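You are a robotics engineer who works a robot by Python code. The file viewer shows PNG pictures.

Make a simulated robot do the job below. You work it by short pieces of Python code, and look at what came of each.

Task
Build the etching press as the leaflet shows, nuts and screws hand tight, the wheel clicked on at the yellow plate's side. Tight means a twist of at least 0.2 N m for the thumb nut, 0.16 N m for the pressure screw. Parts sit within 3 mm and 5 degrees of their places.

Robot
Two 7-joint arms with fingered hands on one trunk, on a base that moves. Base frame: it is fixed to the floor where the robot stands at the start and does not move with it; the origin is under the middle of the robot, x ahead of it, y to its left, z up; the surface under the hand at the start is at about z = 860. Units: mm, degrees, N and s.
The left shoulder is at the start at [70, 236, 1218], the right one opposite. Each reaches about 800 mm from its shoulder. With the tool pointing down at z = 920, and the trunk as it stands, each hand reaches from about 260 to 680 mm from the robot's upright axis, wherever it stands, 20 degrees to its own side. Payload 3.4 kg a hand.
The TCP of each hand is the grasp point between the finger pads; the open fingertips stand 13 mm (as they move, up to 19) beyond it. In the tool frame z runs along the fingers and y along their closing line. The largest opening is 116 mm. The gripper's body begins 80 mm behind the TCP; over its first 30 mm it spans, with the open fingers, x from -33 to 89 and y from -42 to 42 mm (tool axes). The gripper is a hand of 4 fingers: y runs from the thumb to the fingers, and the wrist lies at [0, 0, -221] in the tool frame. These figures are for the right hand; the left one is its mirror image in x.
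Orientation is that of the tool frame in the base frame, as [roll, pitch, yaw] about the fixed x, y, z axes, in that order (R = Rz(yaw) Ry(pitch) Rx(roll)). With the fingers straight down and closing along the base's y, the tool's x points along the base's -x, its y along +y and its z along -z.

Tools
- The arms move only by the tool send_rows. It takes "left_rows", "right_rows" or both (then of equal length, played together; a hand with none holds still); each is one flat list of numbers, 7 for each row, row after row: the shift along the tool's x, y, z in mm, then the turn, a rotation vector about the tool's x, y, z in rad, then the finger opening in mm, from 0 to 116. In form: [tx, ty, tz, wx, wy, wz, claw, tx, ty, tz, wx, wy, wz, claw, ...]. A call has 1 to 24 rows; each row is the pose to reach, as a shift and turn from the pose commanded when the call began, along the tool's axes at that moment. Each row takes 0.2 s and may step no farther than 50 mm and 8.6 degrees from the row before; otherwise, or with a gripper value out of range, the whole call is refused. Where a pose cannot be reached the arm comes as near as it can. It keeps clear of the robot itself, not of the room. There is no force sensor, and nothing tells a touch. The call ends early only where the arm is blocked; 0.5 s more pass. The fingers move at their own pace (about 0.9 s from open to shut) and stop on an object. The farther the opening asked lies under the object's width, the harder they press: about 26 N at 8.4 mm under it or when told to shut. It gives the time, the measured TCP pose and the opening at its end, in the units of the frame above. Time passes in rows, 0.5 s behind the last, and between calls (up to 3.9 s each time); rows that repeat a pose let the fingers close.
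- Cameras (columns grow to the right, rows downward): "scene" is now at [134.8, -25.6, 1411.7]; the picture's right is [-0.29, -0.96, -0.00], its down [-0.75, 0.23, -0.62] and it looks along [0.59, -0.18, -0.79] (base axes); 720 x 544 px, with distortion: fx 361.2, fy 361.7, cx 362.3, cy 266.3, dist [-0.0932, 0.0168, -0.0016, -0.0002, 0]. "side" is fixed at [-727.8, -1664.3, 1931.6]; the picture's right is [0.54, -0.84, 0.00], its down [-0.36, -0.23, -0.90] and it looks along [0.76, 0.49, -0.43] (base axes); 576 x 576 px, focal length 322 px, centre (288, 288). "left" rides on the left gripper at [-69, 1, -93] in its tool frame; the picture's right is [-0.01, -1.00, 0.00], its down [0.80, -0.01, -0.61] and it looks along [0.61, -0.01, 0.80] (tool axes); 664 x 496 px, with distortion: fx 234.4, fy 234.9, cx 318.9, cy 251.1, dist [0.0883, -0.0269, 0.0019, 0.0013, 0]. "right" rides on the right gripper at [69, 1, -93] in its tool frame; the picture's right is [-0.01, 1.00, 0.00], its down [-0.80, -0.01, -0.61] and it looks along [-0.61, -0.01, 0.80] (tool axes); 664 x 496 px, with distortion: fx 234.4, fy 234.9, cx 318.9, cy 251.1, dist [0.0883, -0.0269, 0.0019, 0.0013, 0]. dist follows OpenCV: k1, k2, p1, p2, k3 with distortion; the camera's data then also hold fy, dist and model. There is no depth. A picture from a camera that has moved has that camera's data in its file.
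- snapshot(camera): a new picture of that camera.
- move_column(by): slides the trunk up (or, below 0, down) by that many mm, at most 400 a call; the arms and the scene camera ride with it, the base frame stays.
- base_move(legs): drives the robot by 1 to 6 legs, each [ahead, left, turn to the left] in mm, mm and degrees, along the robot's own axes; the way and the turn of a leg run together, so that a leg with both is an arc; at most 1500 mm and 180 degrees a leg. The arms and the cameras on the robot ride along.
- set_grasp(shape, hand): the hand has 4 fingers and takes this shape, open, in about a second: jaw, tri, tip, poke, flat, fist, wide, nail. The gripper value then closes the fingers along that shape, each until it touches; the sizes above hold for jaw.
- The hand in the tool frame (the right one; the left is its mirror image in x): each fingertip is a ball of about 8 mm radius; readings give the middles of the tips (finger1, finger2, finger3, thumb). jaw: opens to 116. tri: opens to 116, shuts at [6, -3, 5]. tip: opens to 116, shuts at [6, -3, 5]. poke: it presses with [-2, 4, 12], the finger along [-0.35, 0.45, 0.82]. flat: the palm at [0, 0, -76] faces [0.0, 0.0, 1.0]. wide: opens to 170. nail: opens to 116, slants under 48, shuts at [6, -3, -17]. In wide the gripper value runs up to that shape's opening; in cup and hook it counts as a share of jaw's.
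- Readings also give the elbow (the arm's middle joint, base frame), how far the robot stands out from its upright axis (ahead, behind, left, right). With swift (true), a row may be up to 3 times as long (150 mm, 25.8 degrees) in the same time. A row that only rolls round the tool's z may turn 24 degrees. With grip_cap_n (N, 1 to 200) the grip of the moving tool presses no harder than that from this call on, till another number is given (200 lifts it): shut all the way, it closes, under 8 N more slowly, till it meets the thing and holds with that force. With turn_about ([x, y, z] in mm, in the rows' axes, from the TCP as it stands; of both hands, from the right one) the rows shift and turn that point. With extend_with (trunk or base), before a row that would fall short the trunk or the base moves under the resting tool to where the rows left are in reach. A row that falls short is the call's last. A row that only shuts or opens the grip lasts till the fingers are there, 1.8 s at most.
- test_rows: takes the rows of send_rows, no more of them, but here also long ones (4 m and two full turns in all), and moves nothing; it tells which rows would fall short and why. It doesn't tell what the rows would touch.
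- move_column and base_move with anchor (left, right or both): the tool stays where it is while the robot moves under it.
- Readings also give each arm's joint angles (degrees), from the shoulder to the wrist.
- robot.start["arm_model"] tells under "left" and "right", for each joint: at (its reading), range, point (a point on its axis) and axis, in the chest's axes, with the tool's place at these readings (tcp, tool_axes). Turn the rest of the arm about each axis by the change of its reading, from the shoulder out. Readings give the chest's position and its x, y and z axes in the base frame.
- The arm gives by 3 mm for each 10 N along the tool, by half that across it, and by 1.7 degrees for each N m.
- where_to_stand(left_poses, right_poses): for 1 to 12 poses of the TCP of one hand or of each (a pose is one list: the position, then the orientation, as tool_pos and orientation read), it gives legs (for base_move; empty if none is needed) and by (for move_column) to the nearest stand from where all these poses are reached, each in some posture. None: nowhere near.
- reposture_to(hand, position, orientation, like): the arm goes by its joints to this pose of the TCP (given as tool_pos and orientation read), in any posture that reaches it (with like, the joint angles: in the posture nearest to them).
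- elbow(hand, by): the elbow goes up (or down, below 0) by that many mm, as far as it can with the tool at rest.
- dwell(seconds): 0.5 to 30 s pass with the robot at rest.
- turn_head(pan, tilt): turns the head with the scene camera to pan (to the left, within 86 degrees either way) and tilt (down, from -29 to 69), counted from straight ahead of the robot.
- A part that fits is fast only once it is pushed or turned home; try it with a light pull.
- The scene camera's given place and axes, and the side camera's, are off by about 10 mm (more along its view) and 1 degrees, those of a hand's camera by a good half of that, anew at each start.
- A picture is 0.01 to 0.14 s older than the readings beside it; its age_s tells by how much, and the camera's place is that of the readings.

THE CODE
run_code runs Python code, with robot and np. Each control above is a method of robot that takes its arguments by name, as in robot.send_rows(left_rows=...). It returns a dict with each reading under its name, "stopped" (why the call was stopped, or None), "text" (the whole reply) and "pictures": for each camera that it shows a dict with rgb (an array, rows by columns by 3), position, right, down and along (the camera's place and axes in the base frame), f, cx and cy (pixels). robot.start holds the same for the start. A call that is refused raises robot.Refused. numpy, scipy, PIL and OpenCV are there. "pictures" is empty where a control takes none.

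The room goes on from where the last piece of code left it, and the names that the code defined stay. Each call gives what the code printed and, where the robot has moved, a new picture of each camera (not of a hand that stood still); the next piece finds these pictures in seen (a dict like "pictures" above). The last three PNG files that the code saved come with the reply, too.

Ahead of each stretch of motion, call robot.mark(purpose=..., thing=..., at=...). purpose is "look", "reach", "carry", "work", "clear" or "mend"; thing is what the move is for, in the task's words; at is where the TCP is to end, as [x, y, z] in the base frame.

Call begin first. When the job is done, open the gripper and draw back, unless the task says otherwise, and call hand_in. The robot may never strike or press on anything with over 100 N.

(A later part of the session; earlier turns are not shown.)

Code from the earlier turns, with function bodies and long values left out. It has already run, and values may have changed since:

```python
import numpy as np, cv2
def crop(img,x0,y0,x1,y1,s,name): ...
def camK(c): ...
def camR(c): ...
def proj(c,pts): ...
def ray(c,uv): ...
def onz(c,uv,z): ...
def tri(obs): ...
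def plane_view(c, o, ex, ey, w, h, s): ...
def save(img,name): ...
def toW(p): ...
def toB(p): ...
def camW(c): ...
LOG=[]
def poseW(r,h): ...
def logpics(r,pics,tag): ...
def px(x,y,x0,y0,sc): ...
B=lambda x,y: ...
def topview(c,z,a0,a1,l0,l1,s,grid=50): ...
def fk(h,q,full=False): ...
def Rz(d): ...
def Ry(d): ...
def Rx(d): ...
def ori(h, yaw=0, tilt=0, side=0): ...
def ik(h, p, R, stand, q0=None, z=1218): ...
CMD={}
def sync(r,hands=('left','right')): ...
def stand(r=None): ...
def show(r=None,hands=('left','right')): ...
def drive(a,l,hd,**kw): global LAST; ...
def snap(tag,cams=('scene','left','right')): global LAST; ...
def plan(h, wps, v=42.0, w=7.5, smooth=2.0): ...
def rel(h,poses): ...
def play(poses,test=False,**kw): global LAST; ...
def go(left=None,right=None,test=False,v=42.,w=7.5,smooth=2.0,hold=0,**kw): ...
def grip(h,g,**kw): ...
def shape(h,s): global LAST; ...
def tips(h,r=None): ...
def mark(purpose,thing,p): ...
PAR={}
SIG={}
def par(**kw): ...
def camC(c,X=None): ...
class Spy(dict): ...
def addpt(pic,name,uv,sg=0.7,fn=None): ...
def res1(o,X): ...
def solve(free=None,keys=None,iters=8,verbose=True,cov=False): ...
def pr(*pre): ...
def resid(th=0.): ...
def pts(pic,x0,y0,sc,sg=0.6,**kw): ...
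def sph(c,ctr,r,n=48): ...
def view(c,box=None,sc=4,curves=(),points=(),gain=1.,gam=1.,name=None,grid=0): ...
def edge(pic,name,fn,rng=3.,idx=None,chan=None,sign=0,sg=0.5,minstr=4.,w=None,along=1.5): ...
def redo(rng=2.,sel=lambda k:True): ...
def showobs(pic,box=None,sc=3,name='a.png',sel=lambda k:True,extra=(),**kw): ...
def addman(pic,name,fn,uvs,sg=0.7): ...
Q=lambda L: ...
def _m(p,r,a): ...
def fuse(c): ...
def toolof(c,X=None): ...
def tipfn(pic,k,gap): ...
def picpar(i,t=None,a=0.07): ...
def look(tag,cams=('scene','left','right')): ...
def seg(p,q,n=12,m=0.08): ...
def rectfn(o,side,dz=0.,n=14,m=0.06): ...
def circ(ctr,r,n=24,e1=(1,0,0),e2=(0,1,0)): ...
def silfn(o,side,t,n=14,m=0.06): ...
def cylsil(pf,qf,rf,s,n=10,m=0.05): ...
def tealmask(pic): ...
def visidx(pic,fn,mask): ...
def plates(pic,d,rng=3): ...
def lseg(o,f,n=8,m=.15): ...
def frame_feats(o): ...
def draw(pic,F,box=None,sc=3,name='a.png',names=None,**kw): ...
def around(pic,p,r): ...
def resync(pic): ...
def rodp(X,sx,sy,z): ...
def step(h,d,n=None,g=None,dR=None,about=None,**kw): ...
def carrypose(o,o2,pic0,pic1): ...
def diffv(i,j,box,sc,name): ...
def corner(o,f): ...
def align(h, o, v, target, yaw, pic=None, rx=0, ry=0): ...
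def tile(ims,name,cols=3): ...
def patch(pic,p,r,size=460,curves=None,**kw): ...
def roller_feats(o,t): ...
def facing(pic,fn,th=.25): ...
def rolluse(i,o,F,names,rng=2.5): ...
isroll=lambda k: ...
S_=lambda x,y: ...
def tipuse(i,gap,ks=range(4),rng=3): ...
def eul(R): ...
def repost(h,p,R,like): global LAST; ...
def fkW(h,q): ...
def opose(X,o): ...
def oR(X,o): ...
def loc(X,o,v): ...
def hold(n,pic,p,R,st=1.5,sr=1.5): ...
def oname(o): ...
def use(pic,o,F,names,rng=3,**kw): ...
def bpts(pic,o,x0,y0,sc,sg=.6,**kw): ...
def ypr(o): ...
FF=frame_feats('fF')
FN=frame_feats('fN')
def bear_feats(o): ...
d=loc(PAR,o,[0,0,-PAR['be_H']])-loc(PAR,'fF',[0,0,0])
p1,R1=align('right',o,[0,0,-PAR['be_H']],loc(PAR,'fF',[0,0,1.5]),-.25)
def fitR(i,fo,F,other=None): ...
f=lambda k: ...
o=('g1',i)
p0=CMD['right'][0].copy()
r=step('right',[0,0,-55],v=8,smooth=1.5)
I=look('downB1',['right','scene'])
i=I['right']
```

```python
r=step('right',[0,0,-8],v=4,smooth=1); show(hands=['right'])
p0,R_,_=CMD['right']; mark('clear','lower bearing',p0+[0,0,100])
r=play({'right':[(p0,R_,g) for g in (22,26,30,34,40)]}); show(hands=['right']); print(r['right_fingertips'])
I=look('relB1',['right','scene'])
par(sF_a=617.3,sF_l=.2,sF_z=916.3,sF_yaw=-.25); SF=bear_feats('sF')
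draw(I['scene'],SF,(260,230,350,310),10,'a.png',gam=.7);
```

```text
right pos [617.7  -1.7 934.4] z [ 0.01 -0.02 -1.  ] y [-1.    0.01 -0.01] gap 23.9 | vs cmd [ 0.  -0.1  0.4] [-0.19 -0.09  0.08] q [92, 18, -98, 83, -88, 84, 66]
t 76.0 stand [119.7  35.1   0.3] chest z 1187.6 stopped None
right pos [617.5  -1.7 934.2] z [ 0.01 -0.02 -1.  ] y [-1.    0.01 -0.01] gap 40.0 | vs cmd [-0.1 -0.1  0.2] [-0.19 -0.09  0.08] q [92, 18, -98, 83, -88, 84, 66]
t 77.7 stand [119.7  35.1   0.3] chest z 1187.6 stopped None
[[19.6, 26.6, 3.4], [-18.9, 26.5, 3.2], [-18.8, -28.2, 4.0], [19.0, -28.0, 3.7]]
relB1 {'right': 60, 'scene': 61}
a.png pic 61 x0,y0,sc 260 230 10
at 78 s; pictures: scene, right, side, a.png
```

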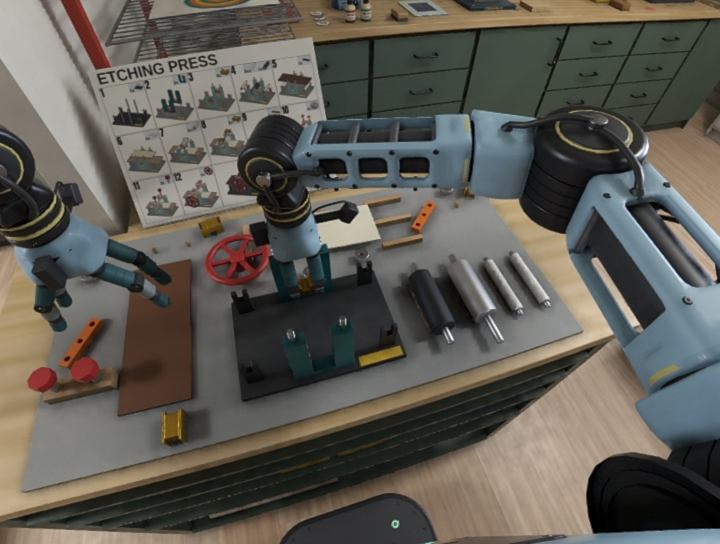

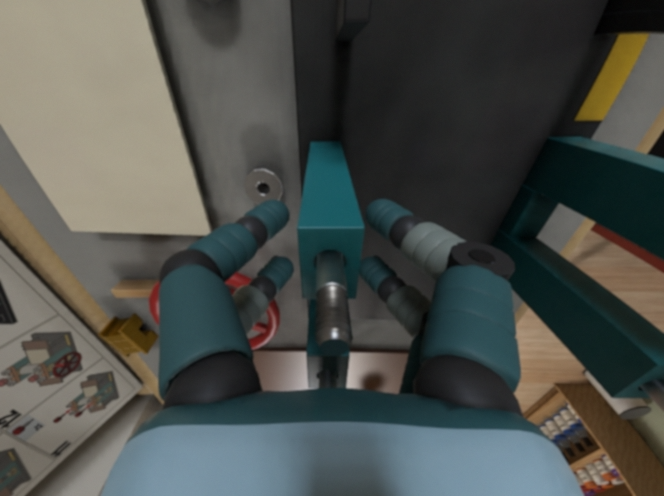

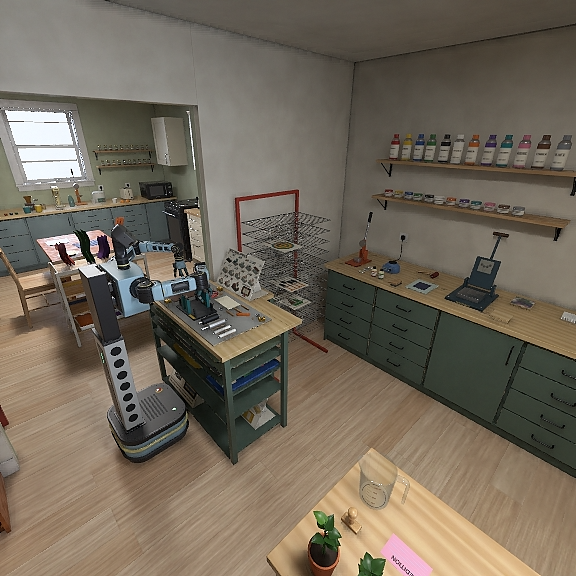

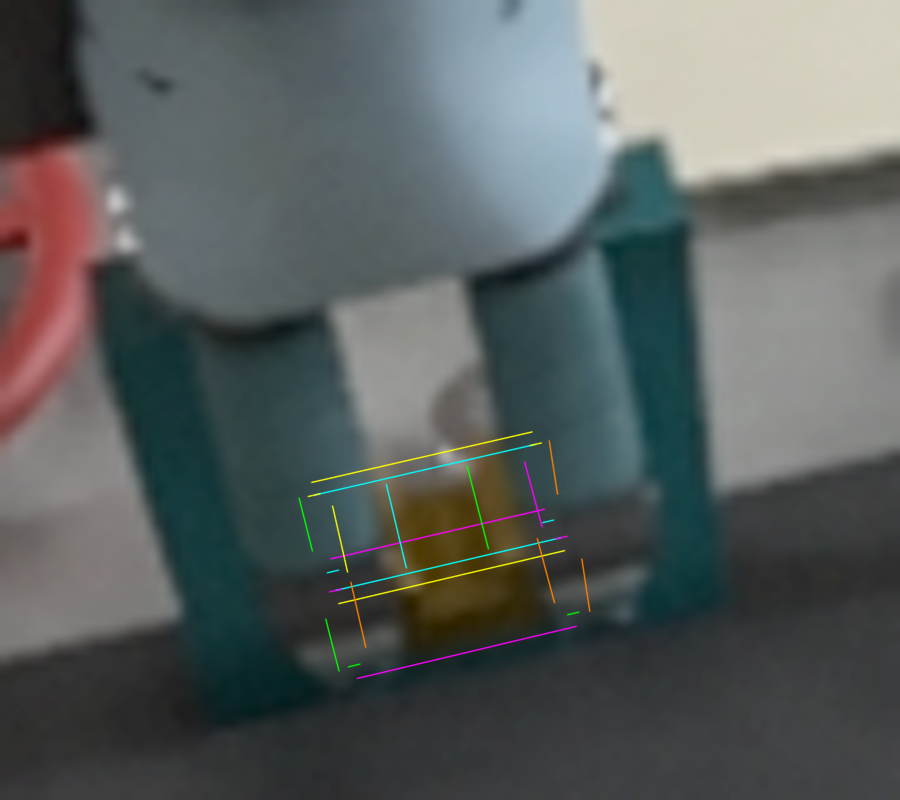

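```python
par(B2_a=790,B2_l=-395,B2_z=(891.8,.4),B2_yaw=-118); FB2=bear_feats('B2')
bpts(40,'B2',444,177,11.5,tFmP=(214,138),tFpP=(337,152),bFmM=(176,345),bFpM=(300,372))
solve(lambda k:k.startswith('B2'));pr('B2')
tile([patch(i,loc(PAR,'B2',[0,0,-10]),r,curves=cv,gam=.8) for cv in(None,FB2.values()) for i,r in((50,35),(51,16),(42,16))],'a.png')
```

```text
rms px 0.303 n 4
B2 a=787.60(1.06) l=-400.02(0.89) z=891.79(0.40) yaw=-121.11(1.73)
pic 50 x0,y0,sc 56 109 6.571
pic 51 x0,y0,sc 453 172 14.375
pic 42 x0,y0,sc 242 281 14.375
pic 50 x0,y0,sc 56 109 6.571
pic 51 x0,y0,sc 453 172 14.375
pic 42 x0,y0,sc 242 281 14.375
at 78 s; pictures: a.png
```

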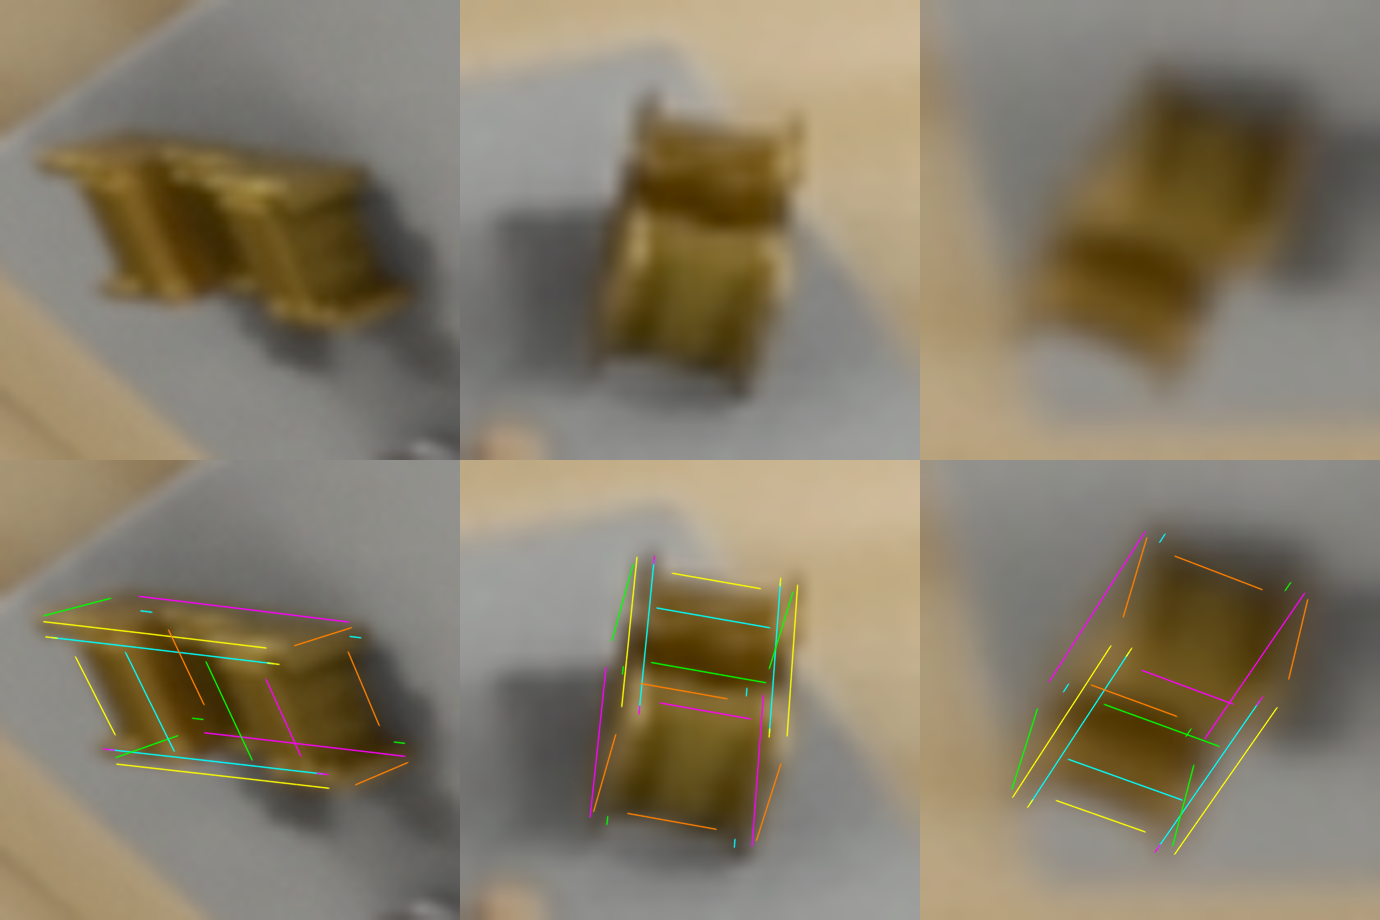

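```python
print('nutR',onz(camC(LOG[50]),[124,185],884),'peg',onz(camC(LOG[50]),[147,168],880))
RB=ori('right',-31.1,12); pB=np.array([787.6,-400.,891.8-8])-RB@np.array([0,0,4.5])
for p,R in((pB,RB),([481,0,935],ori('right',90,12)),([549,105,925],ori('right',0)),([549,105,925],ori('right',180))):
    print(ik('right',p,R,(124,-60,0),np.array([92,30,-95,70,-88,80,100.]),1188))
p0=CMD['right'][0].copy()
r=go(right=[(p0+[0,0,100],None,40,25),([630,-80,1060],ori('right',60,4),40)]); 
mark('reach','lower bearing',pB)
r=drive(124,-60,0,anchor='left'); show()
I=look('stand2')
```

```text
nutR [[ 795.83 -346.37  884.  ]] peg [[ 751.13 -350.56  880.  ]]
(array([ 84.42,  29.98, -98.62,  41.83, -93.25,  70.26, 135.07]), np.float64(0.0001451144458576813))
(array([ 88.64,  17.14, -95.45, 110.19, -93.82,  72.93,  93.37]), np.float64(0.00012550506976012285))
(array([ 88.46, -18.73, -97.06,  57.59, -87.57,  83.66, 166.27]), np.float64(0.0002543074259360079))
(array([ 87.81, -18.66, -96.22,  57.55, -88.65,  84.22, -13.75]), np.float64(0.000713775241462911))
left pos [ 590.9  250.7 1009. ] z [-0.  0. -1.] y [ 0.  1. -0.] gap 114.4 | vs cmd [0. 0. 0.] [0. 0. 0.] q [103, 66, -98, 104, -84, 93, -53]
right pos [ 631.8 -175.9 1060.3] z [ 0.04  0.06 -1.  ] y [-0.86  0.5  -0.01] gap 40.4 | vs cmd [0. 0. 0.] [0. 0. 0.] q [103, 34, -91, 90, -79, 92, 87]
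t 82.9 stand [123.8 -61.2  -0.1] chest z 1188.3 stopped None
stand2 {'scene': 62, 'left': 63, 'right': 64}
at 83 s; pictures: scene, right, side
```

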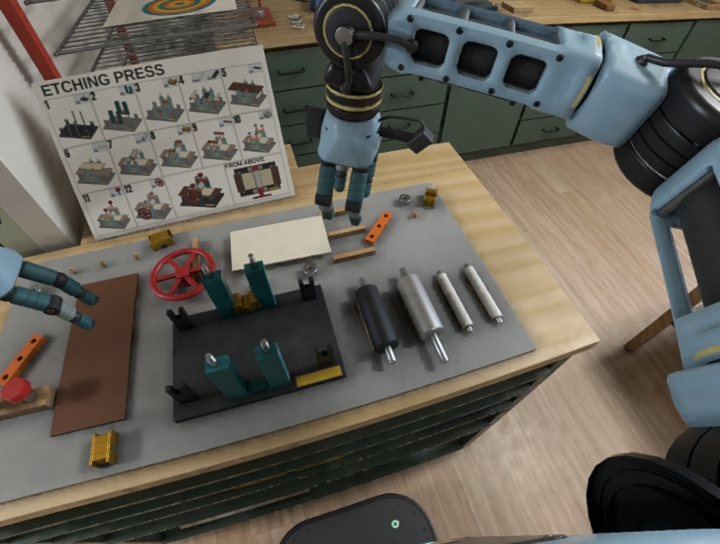

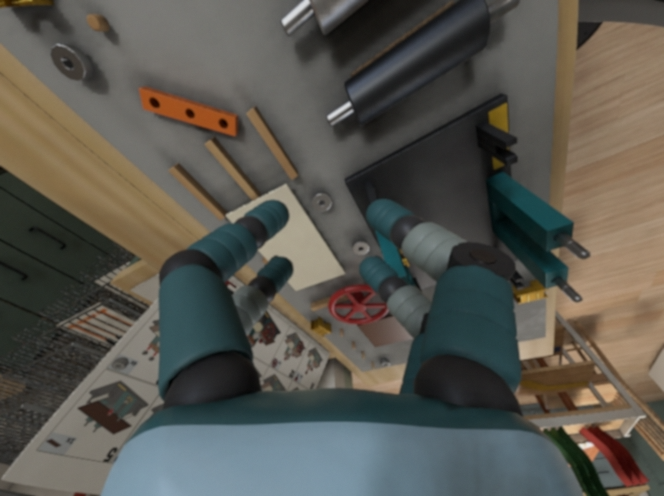

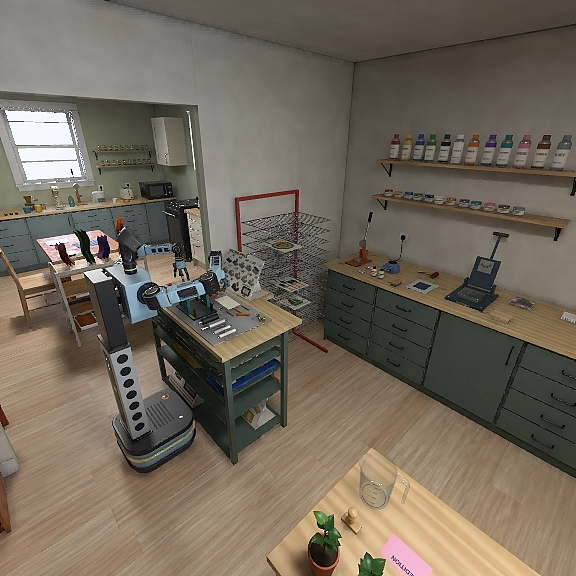

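```python
def cam_fix(i,d,rng=3):
    plates(i,d,rng); f=lambda k:k.startswith(f'p{i}_'); solve(f,verbose=False); redo(1.5,lambda k:k[0]==i); solve(f,verbose=False)
cam_fix(62,dict(mat='NFR',bed='NLR',base='NLR',yel='NFLR',felt='FLR'))
draw(62,[SF,FF],(200,250,290,330),10,'b.png',gam=.7)
r=go(right=[(pB+[-30,15,90],RB,34),(pB+[0,0,32],RB,32,25)]); show(hands=['right']); print(r['right_fingertips'])
I=look('overB2',['right','scene']); i=I['right']
draw(i,FB2,(230,130,450,290),6,'a.png',gam=.8);
```

```text
b.png pic 62 x0,y0,sc 200 250 10
right pos [ 788.7 -399.8  919.4] z [ 0.18 -0.11 -0.98] y [0.52 0.85 0.  ] gap 32.9 | vs cmd [ 1.9 -0.2 -0.8] [ 0.08 -0.05 -0.18] q [88, 30, -98, 43, -93, 74, 135]
t 86.9 stand [123.8 -61.1  -0.1] chest z 1188.8 stopped None
[[19.4, 24.3, 3.8], [-19.3, 24.3, 3.7], [-18.8, -24.2, 5.9], [18.9, -24.4, 4.2]]
overB2 {'right': 65, 'scene': 66}
a.png pic 65 x0,y0,sc 230 130 6
at 87 s; pictures: scene, right, side, b.png, a.png
```

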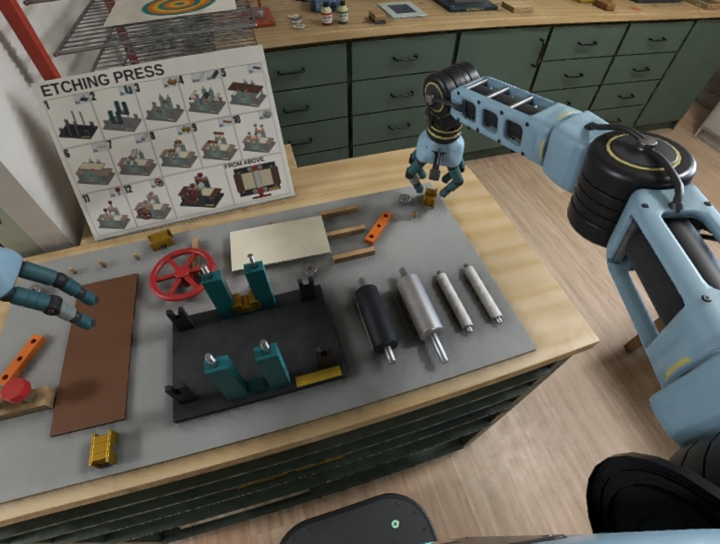

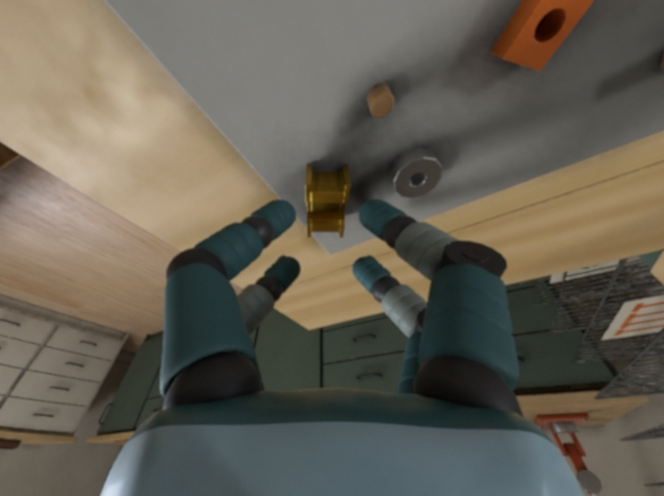

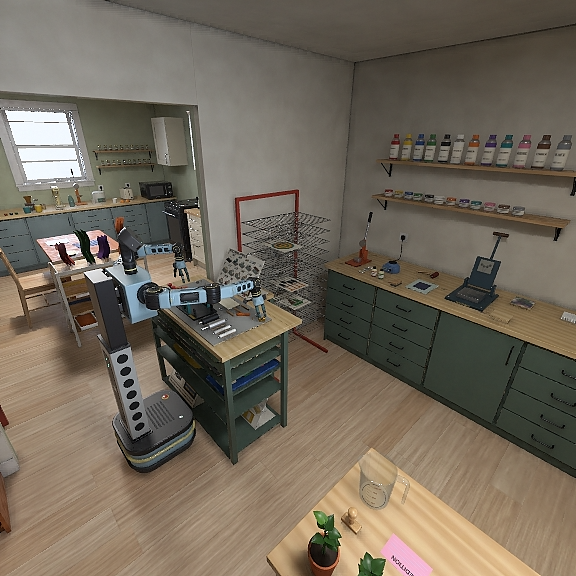

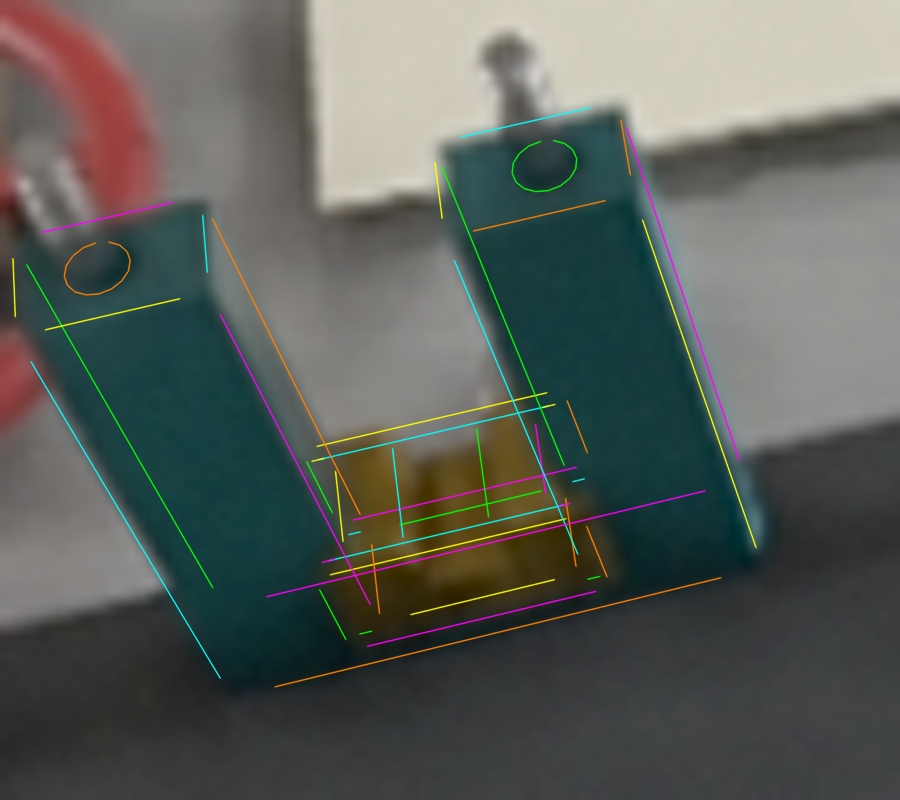

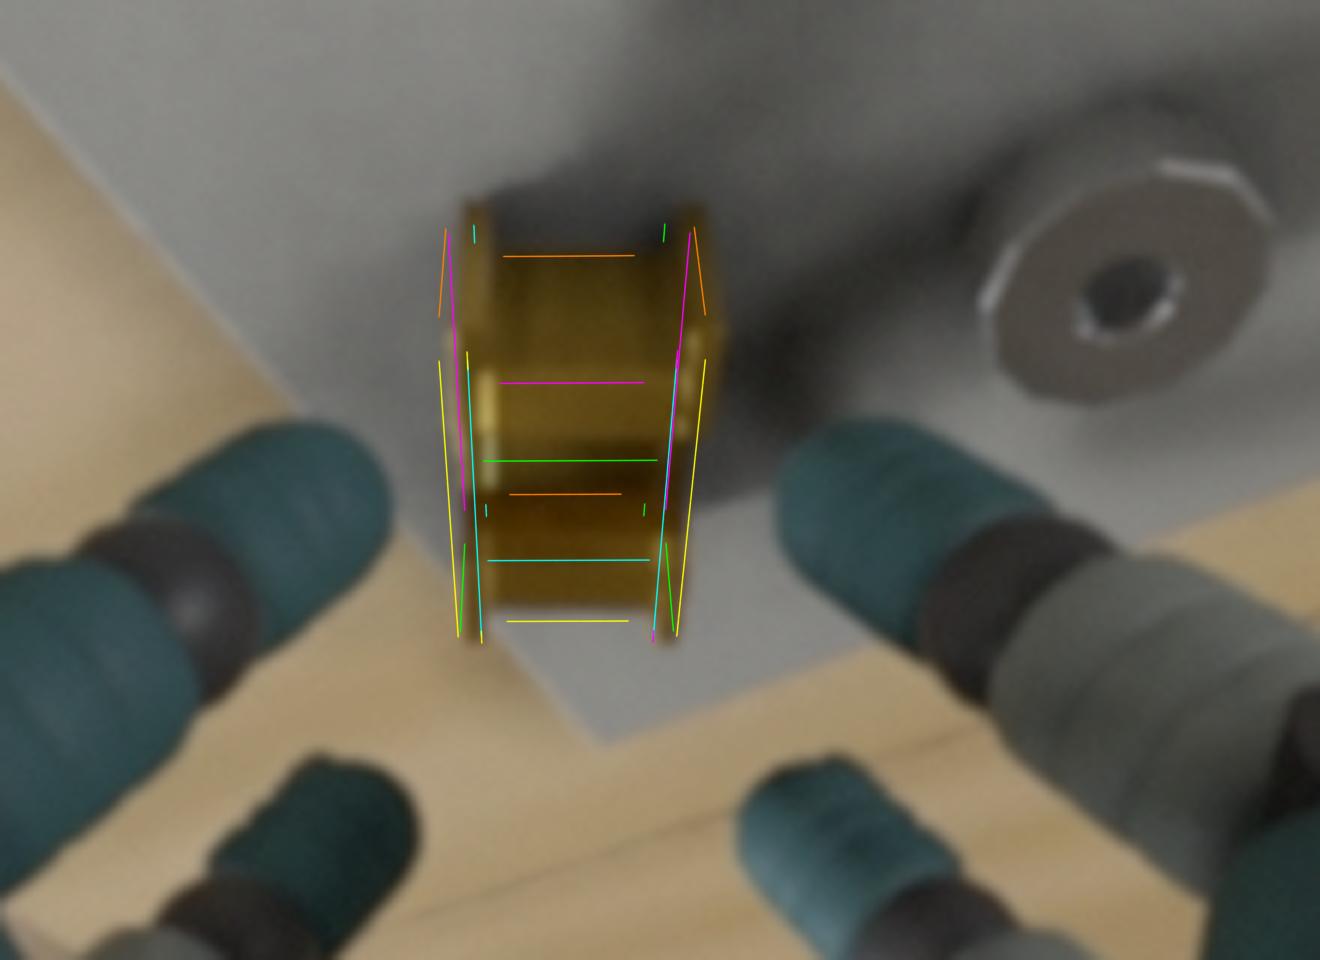

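```python
i=65
bpts(i,'B2',230,130,6,sg=.7,bFpM=(462,203),bFmM=(708,203),tFpM=(445,328),tFmM=(726,325),tFpP=(463,648),tFmP=(680,648))
bpts(50,'B2',56,109,6.571,tFpP=(36,153),tFmP=(100,293),bFmM=(412,295),bFpM=(363,166))
def nut_feats(o):
    return dict(rim=lambda X,c:loc(X,o,circ(np.zeros(3),X['nu_R'],24)),hole=lambda X,c:loc(X,o,circ(np.zeros(3),X['nu_r'],16)),low=lambda X,c:loc(X,o,circ(np.array([0,0,-X['nu_H']]),X['nu_R'],24)))
par(nu_R=12.8,nu_r=4,nu_H=13,N4_a=796,N4_l=-346.4,N4_z=884,N4_yaw=(0,.001),N1_a=658.5,N1_l=-15.3,N1_z=883.5,N1_yaw=(0,.001))
ctr=lambda o:(lambda X,c:loc(X,o,[0,0,0])[None])
addpt(i,'N4.c',px(1130,292,230,130,6),.7,ctr('N4'));addpt(64,'N4.c',(69,62),1,ctr('N4'));addpt(50,'N4.c',(124,185),1,ctr('N4'));addpt(4,'N4.c',px(580,203,360,170,7),.7,ctr('N4'))
plates(i,dict(mat='FR'),4); plates(64,dict(base='RN',felt='NL',mat='NF',yel='NR'),3); pts(64,0,0,1,1.,bRn=(223,123),bRm=(190,113),bRf=(155,103)); pts(i,0,0,1,1.,bRf=(551,25))
solve(verbose=False)
use(i,'B2',FB2,'endP lowM earpP earmP',2.5,along=.5); use(i,'N4',nut_feats('N4'),'rim hole',3,minstr=2); tipuse(i,32.5)
solve();redo(1.5,lambda k:k[0]>=64);solve();pr('B2','N4','nu_','mat_z','right')
p,R=toolof(i);print(p,p-CMD['right'][0])
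draw(i,[FB2,nut_feats('N4')],(230,130,450,290),6,'a.png',gam=.8);
```

```text
rms px 0.495 n 415
rms px 0.49 n 415
B2 a=787.04(0.47) l=-399.32(0.35) z=891.66(0.36) yaw=-122.25(0.32)
N4 a=797.40(1.27) l=-345.48(0.35) z=884.06(1.60) yaw=0.00(0.00)
nu_ R=12.78(0.26) r=3.57(0.19) H=13.00(0.00)
mat_z =868.97(0.44)
right 0=-4.26(0.12) 1=-0.80(0.27) 2=-12.88(0.34) 3=-0.22(0.04) 4=0.04(0.04) 5=-0.41(0.04)
[ 788.2  -400.19  919.24] [ 1.4  -0.67 -0.96]
a.png pic 65 x0,y0,sc 230 130 6
at 87 s; pictures: a.png
```

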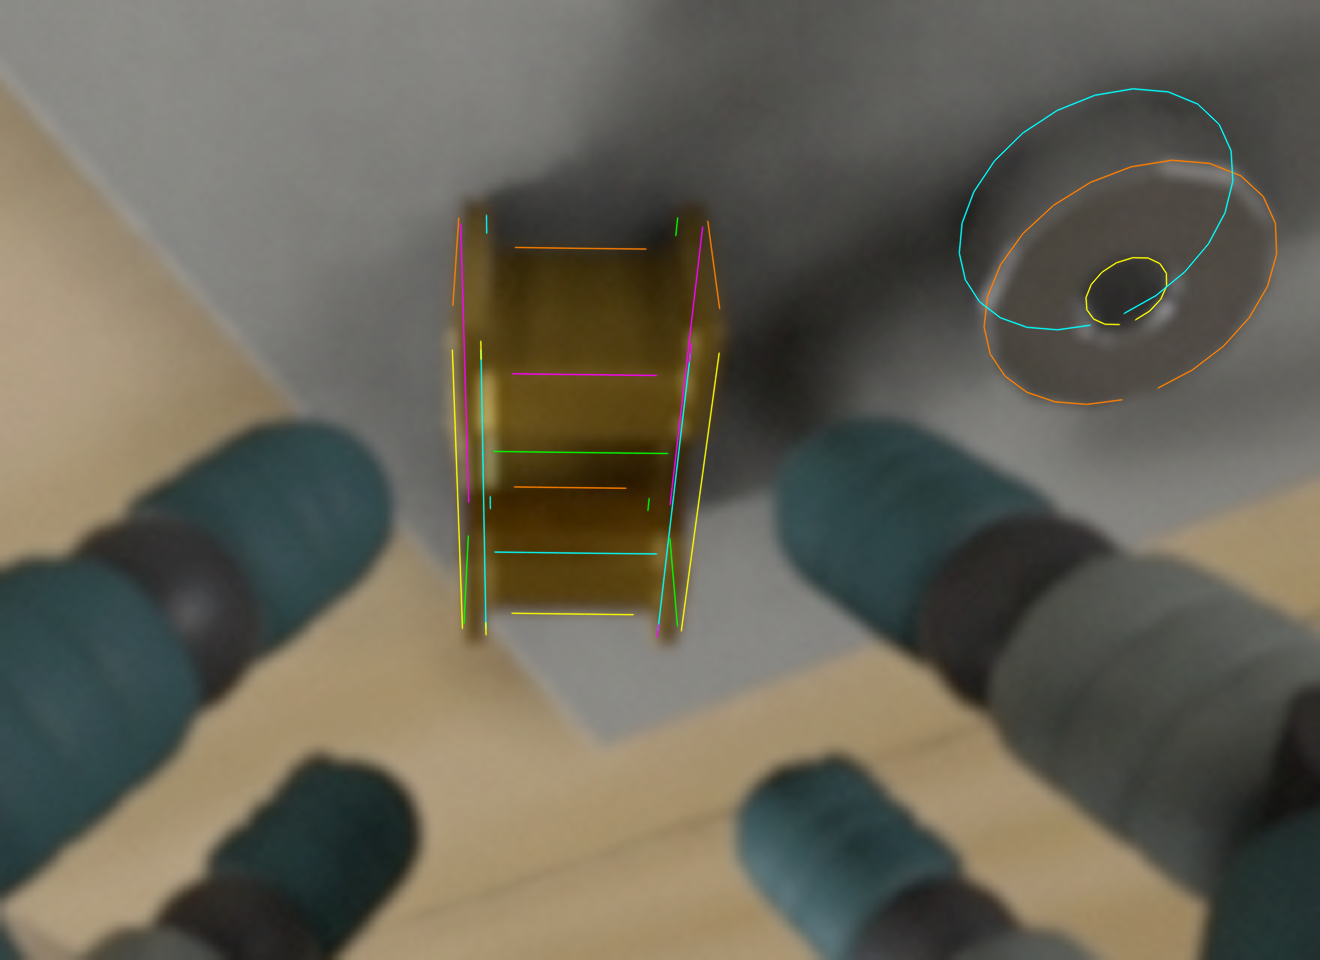

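```python
resync(65)
RB=ori('right',-32.,12); nn=np.array([.53,.848,0]); pB=np.array([787.0,-399.3,891.7-8])-RB@np.array([0,0,4.2])
r=go(right=[(pB+[0,0,18]-1.2*nn,RB,32,12),(pB-1.2*nn,RB,32,9)],smooth=1.5); show(hands=['right'])
I=look('atB2',['right']); i=I['right']
use(i,'B2',FB2,'endP lowM endM earpP earmP',3.5,along=.5); use(i,'N4',nut_feats('N4'),'rim',3,minstr=2); plates(i,dict(mat='FR'),3)
f=lambda k:k.startswith(f'p{i}_'); solve(f);redo(1.5,lambda k:k[0]==i);solve(f)
p,R=toolof(i); print(R.T@(loc(PAR,'B2',[0,0,-8])-p)-[0,0,4.2],p-CMD['right'][0])
draw(i,[FB2,nut_feats('N4')],(230,150,450,310),5,'a.png',gam=.8);
```

```text
resync right [ 1.4  -0.67 -0.96] [ 0.06 -0.06 -0.14]
right pos [ 785.8 -400.4  887. ] z [ 0.18 -0.11 -0.98] y [0.52 0.85 0.  ] gap 33.0 | vs cmd [ 0.2 -0.5 -0.8] [ 0.08 -0.05  0.42] q [84, 30, -98, 42, -94, 70, 136]
t 88.5 stand [123.8 -61.1  -0.1] chest z 1188.8 stopped None
atB2 {'right': 67}
rms px 1.607 n 6
rms px 0.576 n 6
[0.41 1.78 0.44] [ 0.01 -0.69  0.48]
a.png pic 67 x0,y0,sc 230 150 5
at 89 s; pictures: scene, right, side, a.png
```

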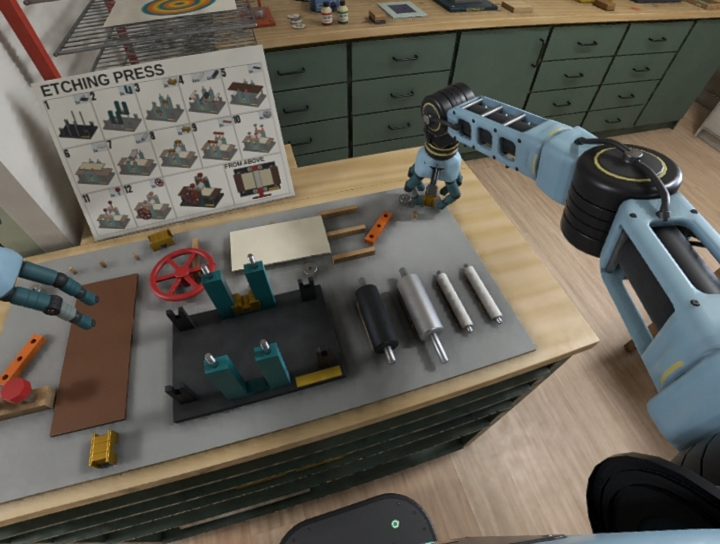

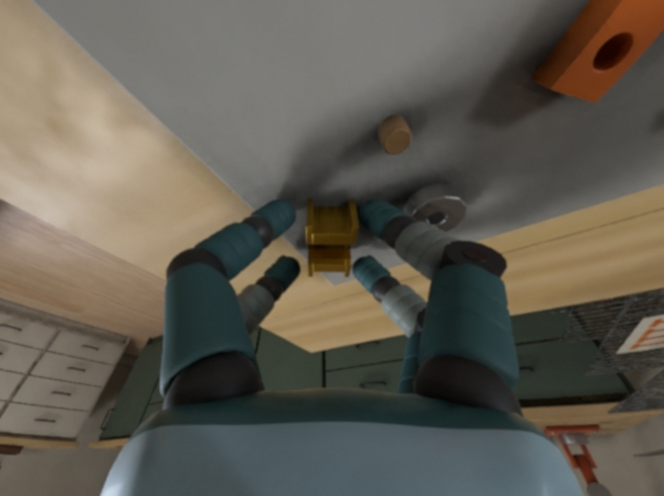

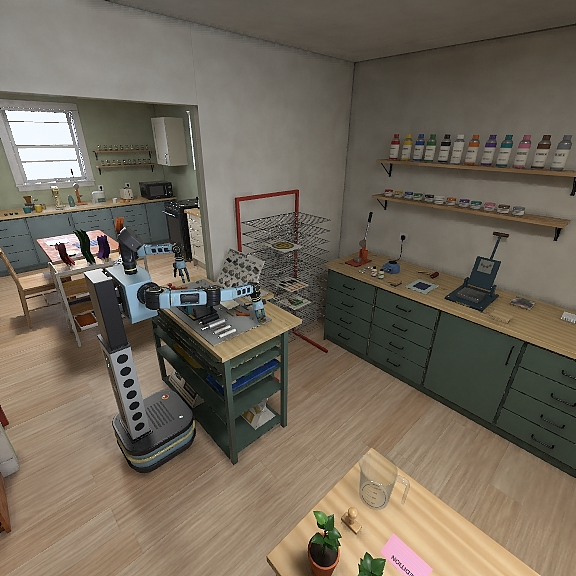

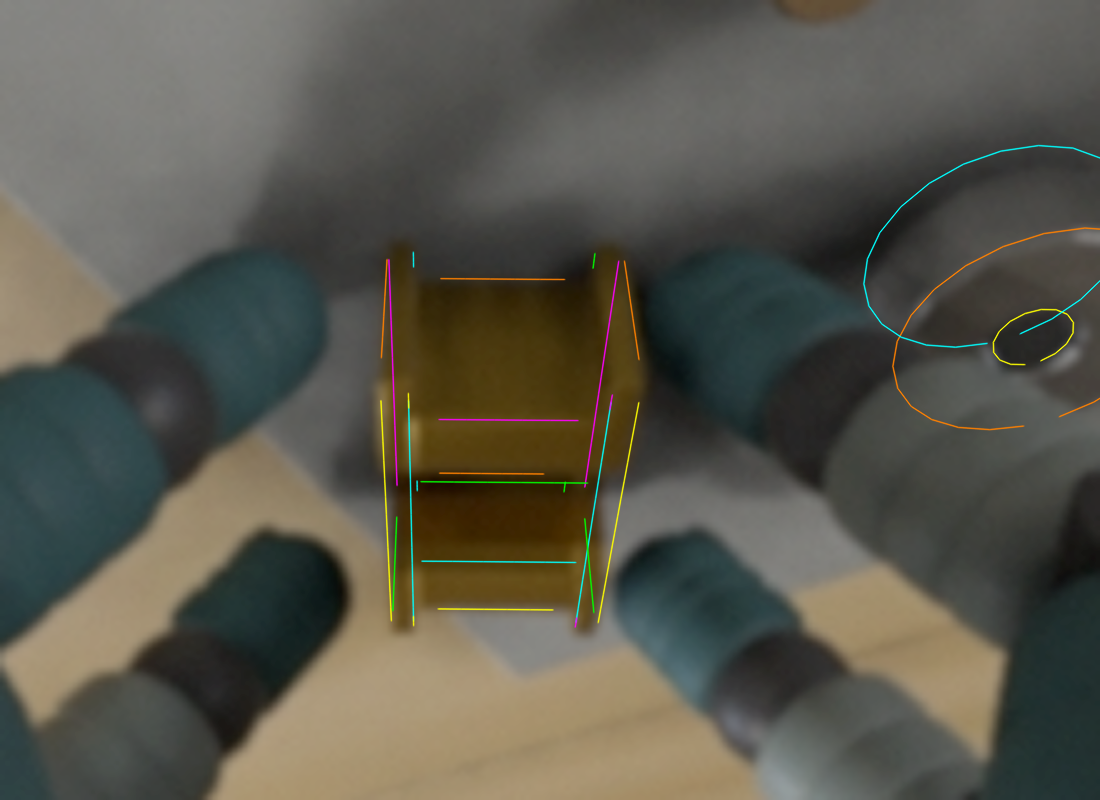

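```python
p0,R_,_=CMD['right']; q=p0+1.6*nn
r=play({'right':[(q,R_,27),(q,R_,16),(q,R_,16)]}); print(r['right_fingertips'],r['right_finger_gap'])
I=look('gripB2',['right']); i=I['right']
hold('g2',i,loc(PAR,'B2',[0,0,0]),Rz(-122.1),1.2,.8)
tgt=loc(PAR,'fN',[0,0,7]); o=('g2',i)
p1,R1=align('right',o,[0,0,-22],tgt,-.4); print(p1,R1[:,2])
mark('carry','lower bearing',p1)
wp=[(q+[0,0,30],None,None,15),([640,-260,1040],ori('right',25,12),None),([500,-70,1075],R1,None),(p1+[0,0,45],R1,None,30),(p1,R1,None,12)]
t=go(right=wp+[(p1+[0,0,-70],R1,None)],test=True)
if 'every row' in t['text']:
    r=go(right=wp); show(hands=['right']); I=look('hoverB2',['right','scene']); i=I['right']; G2=bear_feats(('g2',i))
    draw(i,[G2,FN],(244,100,414,330),6,'a.png',gam=.8); draw(I['scene'],[G2,FN],(170,290,310,420),8,'b.png',gam=.8)
```

```text
[[18.9, 16.4, 2.9], [-19.2, 17.9, 3.7], [-18.9, -16.9, 3.8], [19.7, -16.7, 3.1]] 25.4
gripB2 {'right': 68}
[ 480.99    0.27 1009.9 ] [ 0.    0.21 -0.98]
every row is in reach
right fingertips at the last pose, as now bent (base frame): [[444.0, -129.0, 934.0], [452.0, -92.0, 941.0], [486.0, -101.0, 941.0], [477.0, -137.0, 934.0]]
right pos [ 478.5    1.7 1011.6] z [ 0.    0.21 -0.98] y [-1.  0. -0.] gap 25.4 | vs cmd [-2.5  1.4  1.7] [ 0.3  -0.1   0.08] q [99, 17, -91, 110, -82, 76, 93]
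t 97.3 stand [123.8 -61.1  -0.1] chest z 1190.0 stopped None
hoverB2 {'right': 69, 'scene': 70}
a.png pic 69 x0,y0,sc 244 100 6
b.png pic 70 x0,y0,sc 170 290 8
at 97 s; pictures: scene, right, side, a.png, b.png
```

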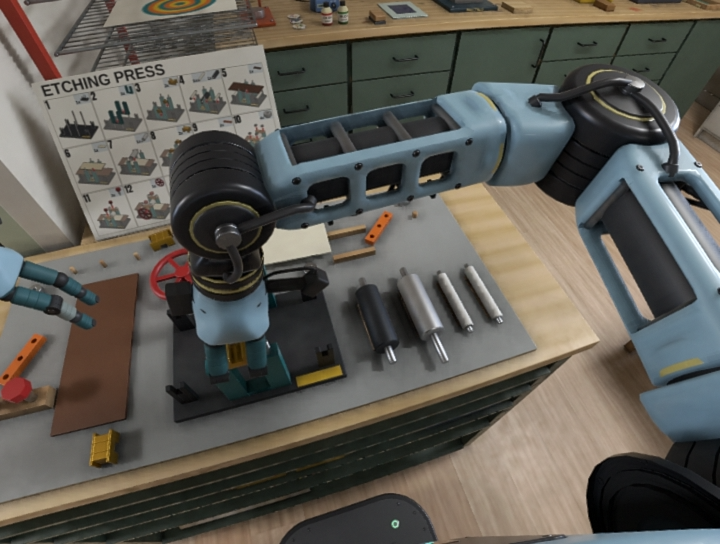

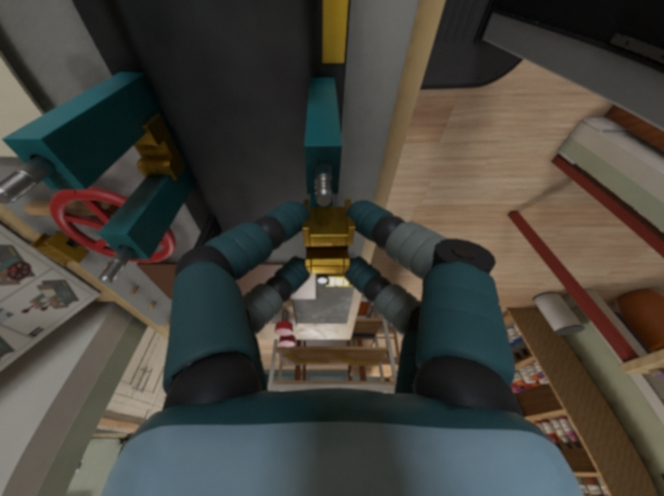

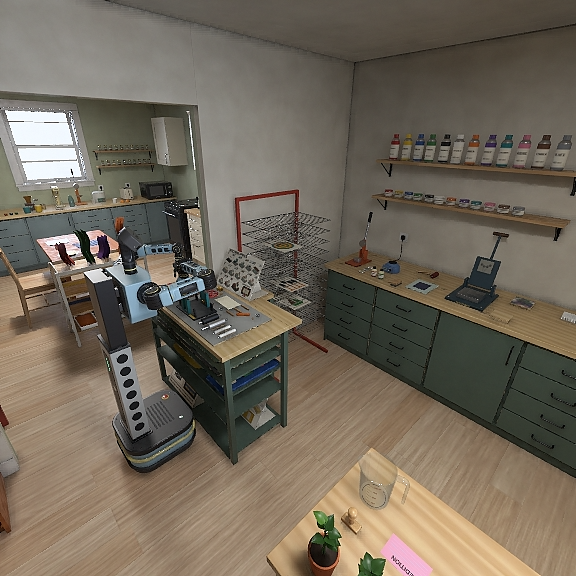

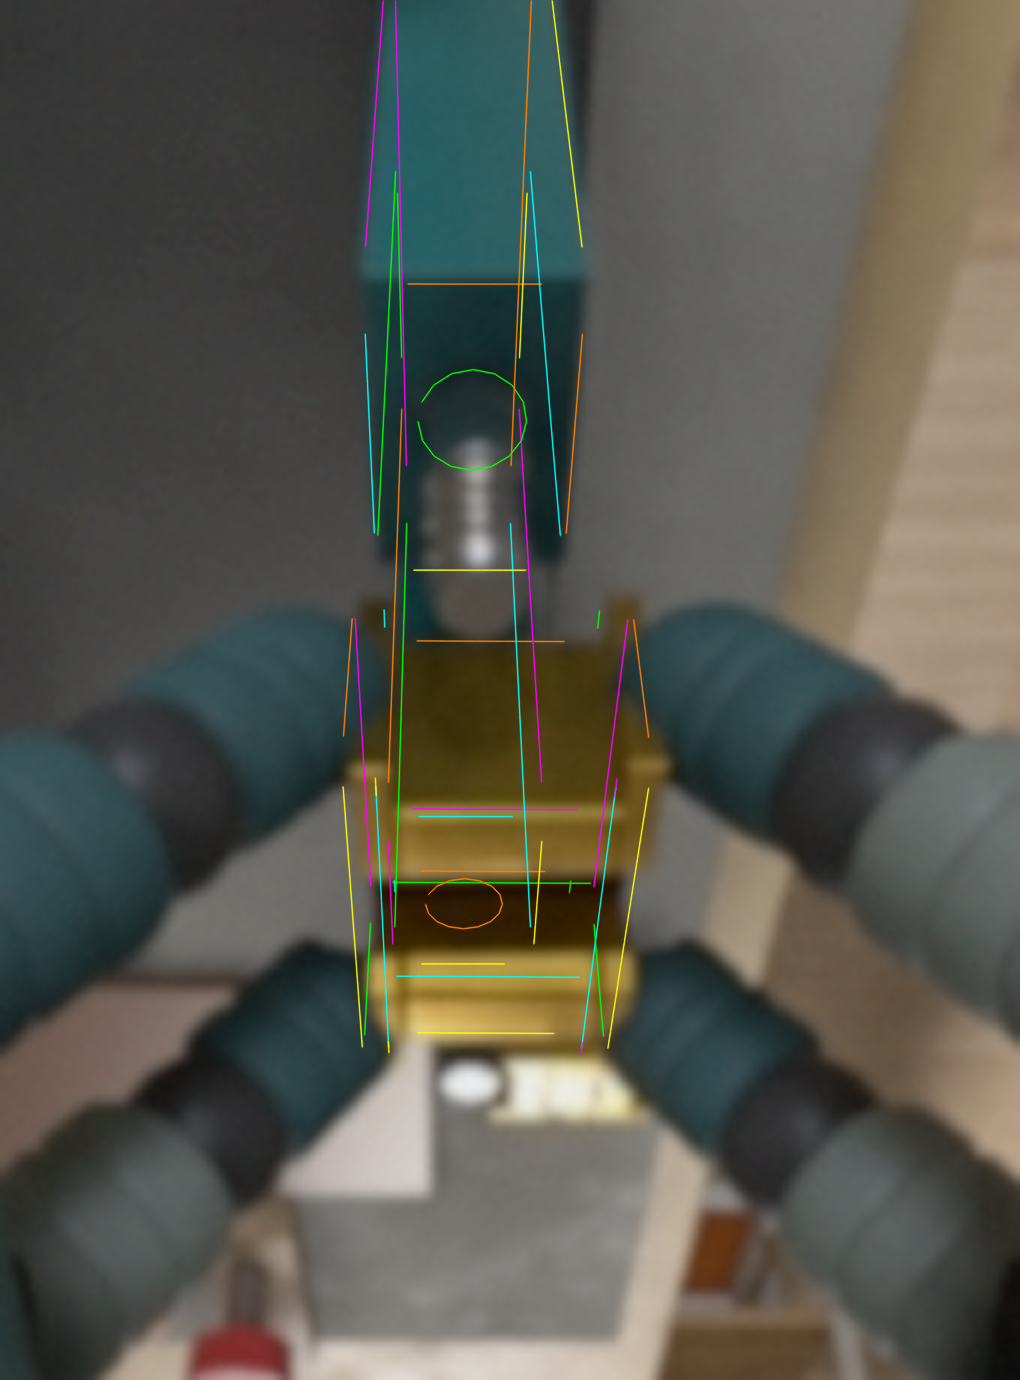

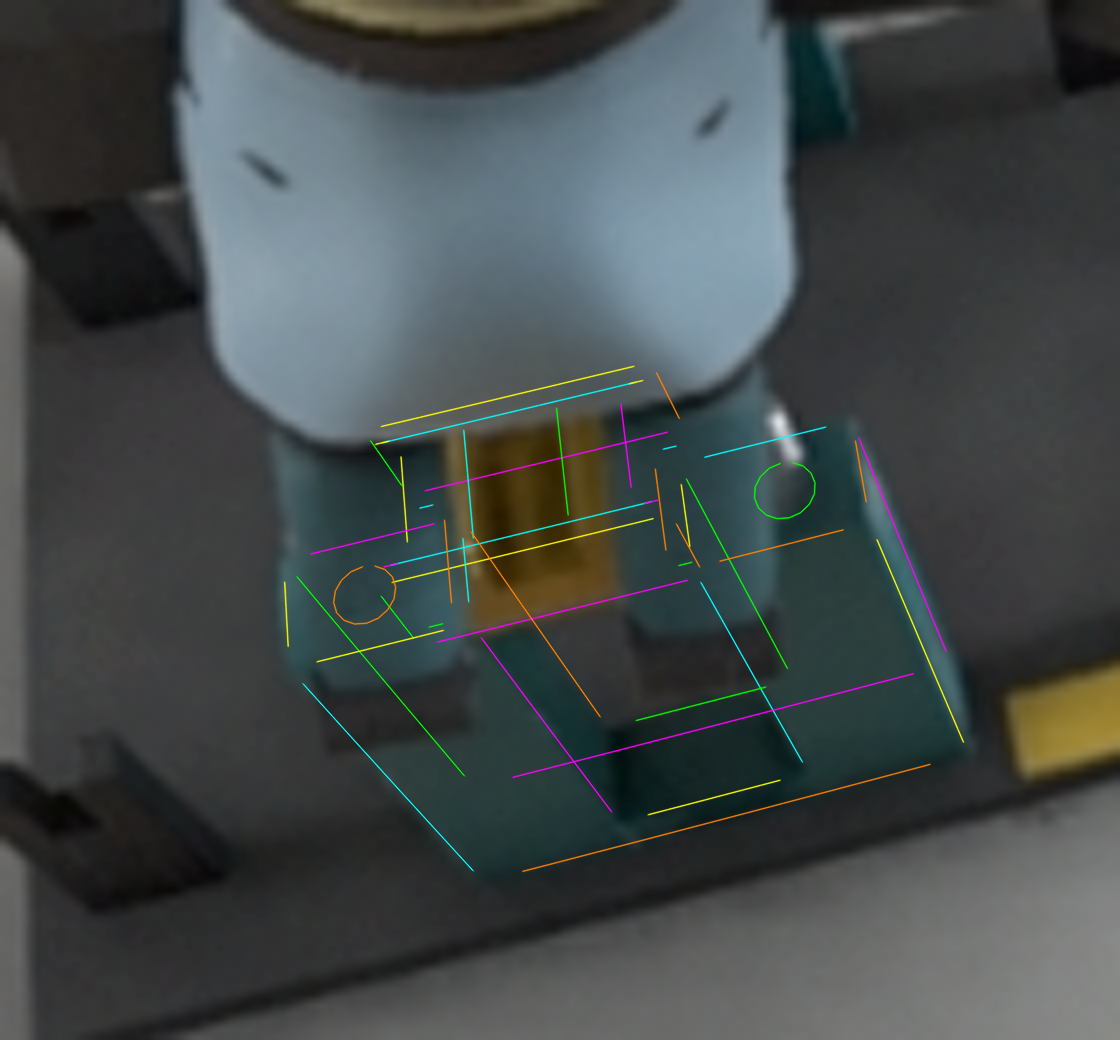

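```python
i=69; o=('g2',i)
bpts(i,o,244,100,6,sg=.7,bFpM=(360,599),bFmM=(640,596),tFpM=(348,764),tFmM=(672,761),tNpM=(357,876),tNmM=(655,876))
solve(lambda k:k.startswith('g2'),verbose=False)
use(i,o,G2,'endM lowM learpM learmM endP',2.5,along=.5)
use(68,('g2',68),bear_feats(('g2',68)),'endP lowM earpP earmP learpM learmM',2.5,along=.5); plates(68,dict(mat='FR'),3)
use(i,'fN',FN,'vOFR vONR topOR topFR topNR topIR',2.5,minstr=2)
use(i,'fF',FF,'vOFR vONR topFR topNR topIR vIFR vIFL vONL topOR',2.5,minstr=2)
plates(i,dict(yel='NFL',mat='N'),3)
plates(70,dict(mat='NR',bed='NR',base='NL',yel='NFLR'),3); use(70,'fN',FN,'vONL vOFR vINL botN',2,minstr=2)
addpt(i,'rodtipNL',px(469,1084,244,100,6),.7,lambda X,c:rodp(X,-1,1,X['rod_z'])[None])
solve();redo(1.5,lambda k:k[0]>=68);solve()
pr('g2','fN','fF'); print(loc(PAR,o,[0,0,-22])-loc(PAR,'fN',[0,0,0]),ypr(o))
showobs(i,(244,100,414,330),5,'a.png',gam=.8); draw(i,[SF,FF],(100,90,220,210),8,'b.png',gam=.7);
```

```text
rms px 0.494 n 445
rms px 0.489 n 445
g2 a=-1.88(0.35) l=0.36(0.14) z=-3.16(0.50) yaw=0.74(0.33) ry=-0.77(0.46) rx=0.99(0.36)
fN a=481.38(0.23) l=1.25(0.20) z=984.80(0.41) yaw=-0.62(0.17) rx=-0.02(0.10) ry=-0.28(0.13)
fF a=617.26(0.23) l=0.11(0.20) z=984.80(0.45) yaw=-0.09(0.18) rx=-0.26(0.12) ry=-0.15(0.12)
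[-2.68  1.45  8.45] [ 0.13 -0.95  1.22]
a.png pic 69 x0,y0,sc 244 100 5
b.png pic 69 x0,y0,sc 100 90 8
at 97 s; pictures: a.png, b.png
```

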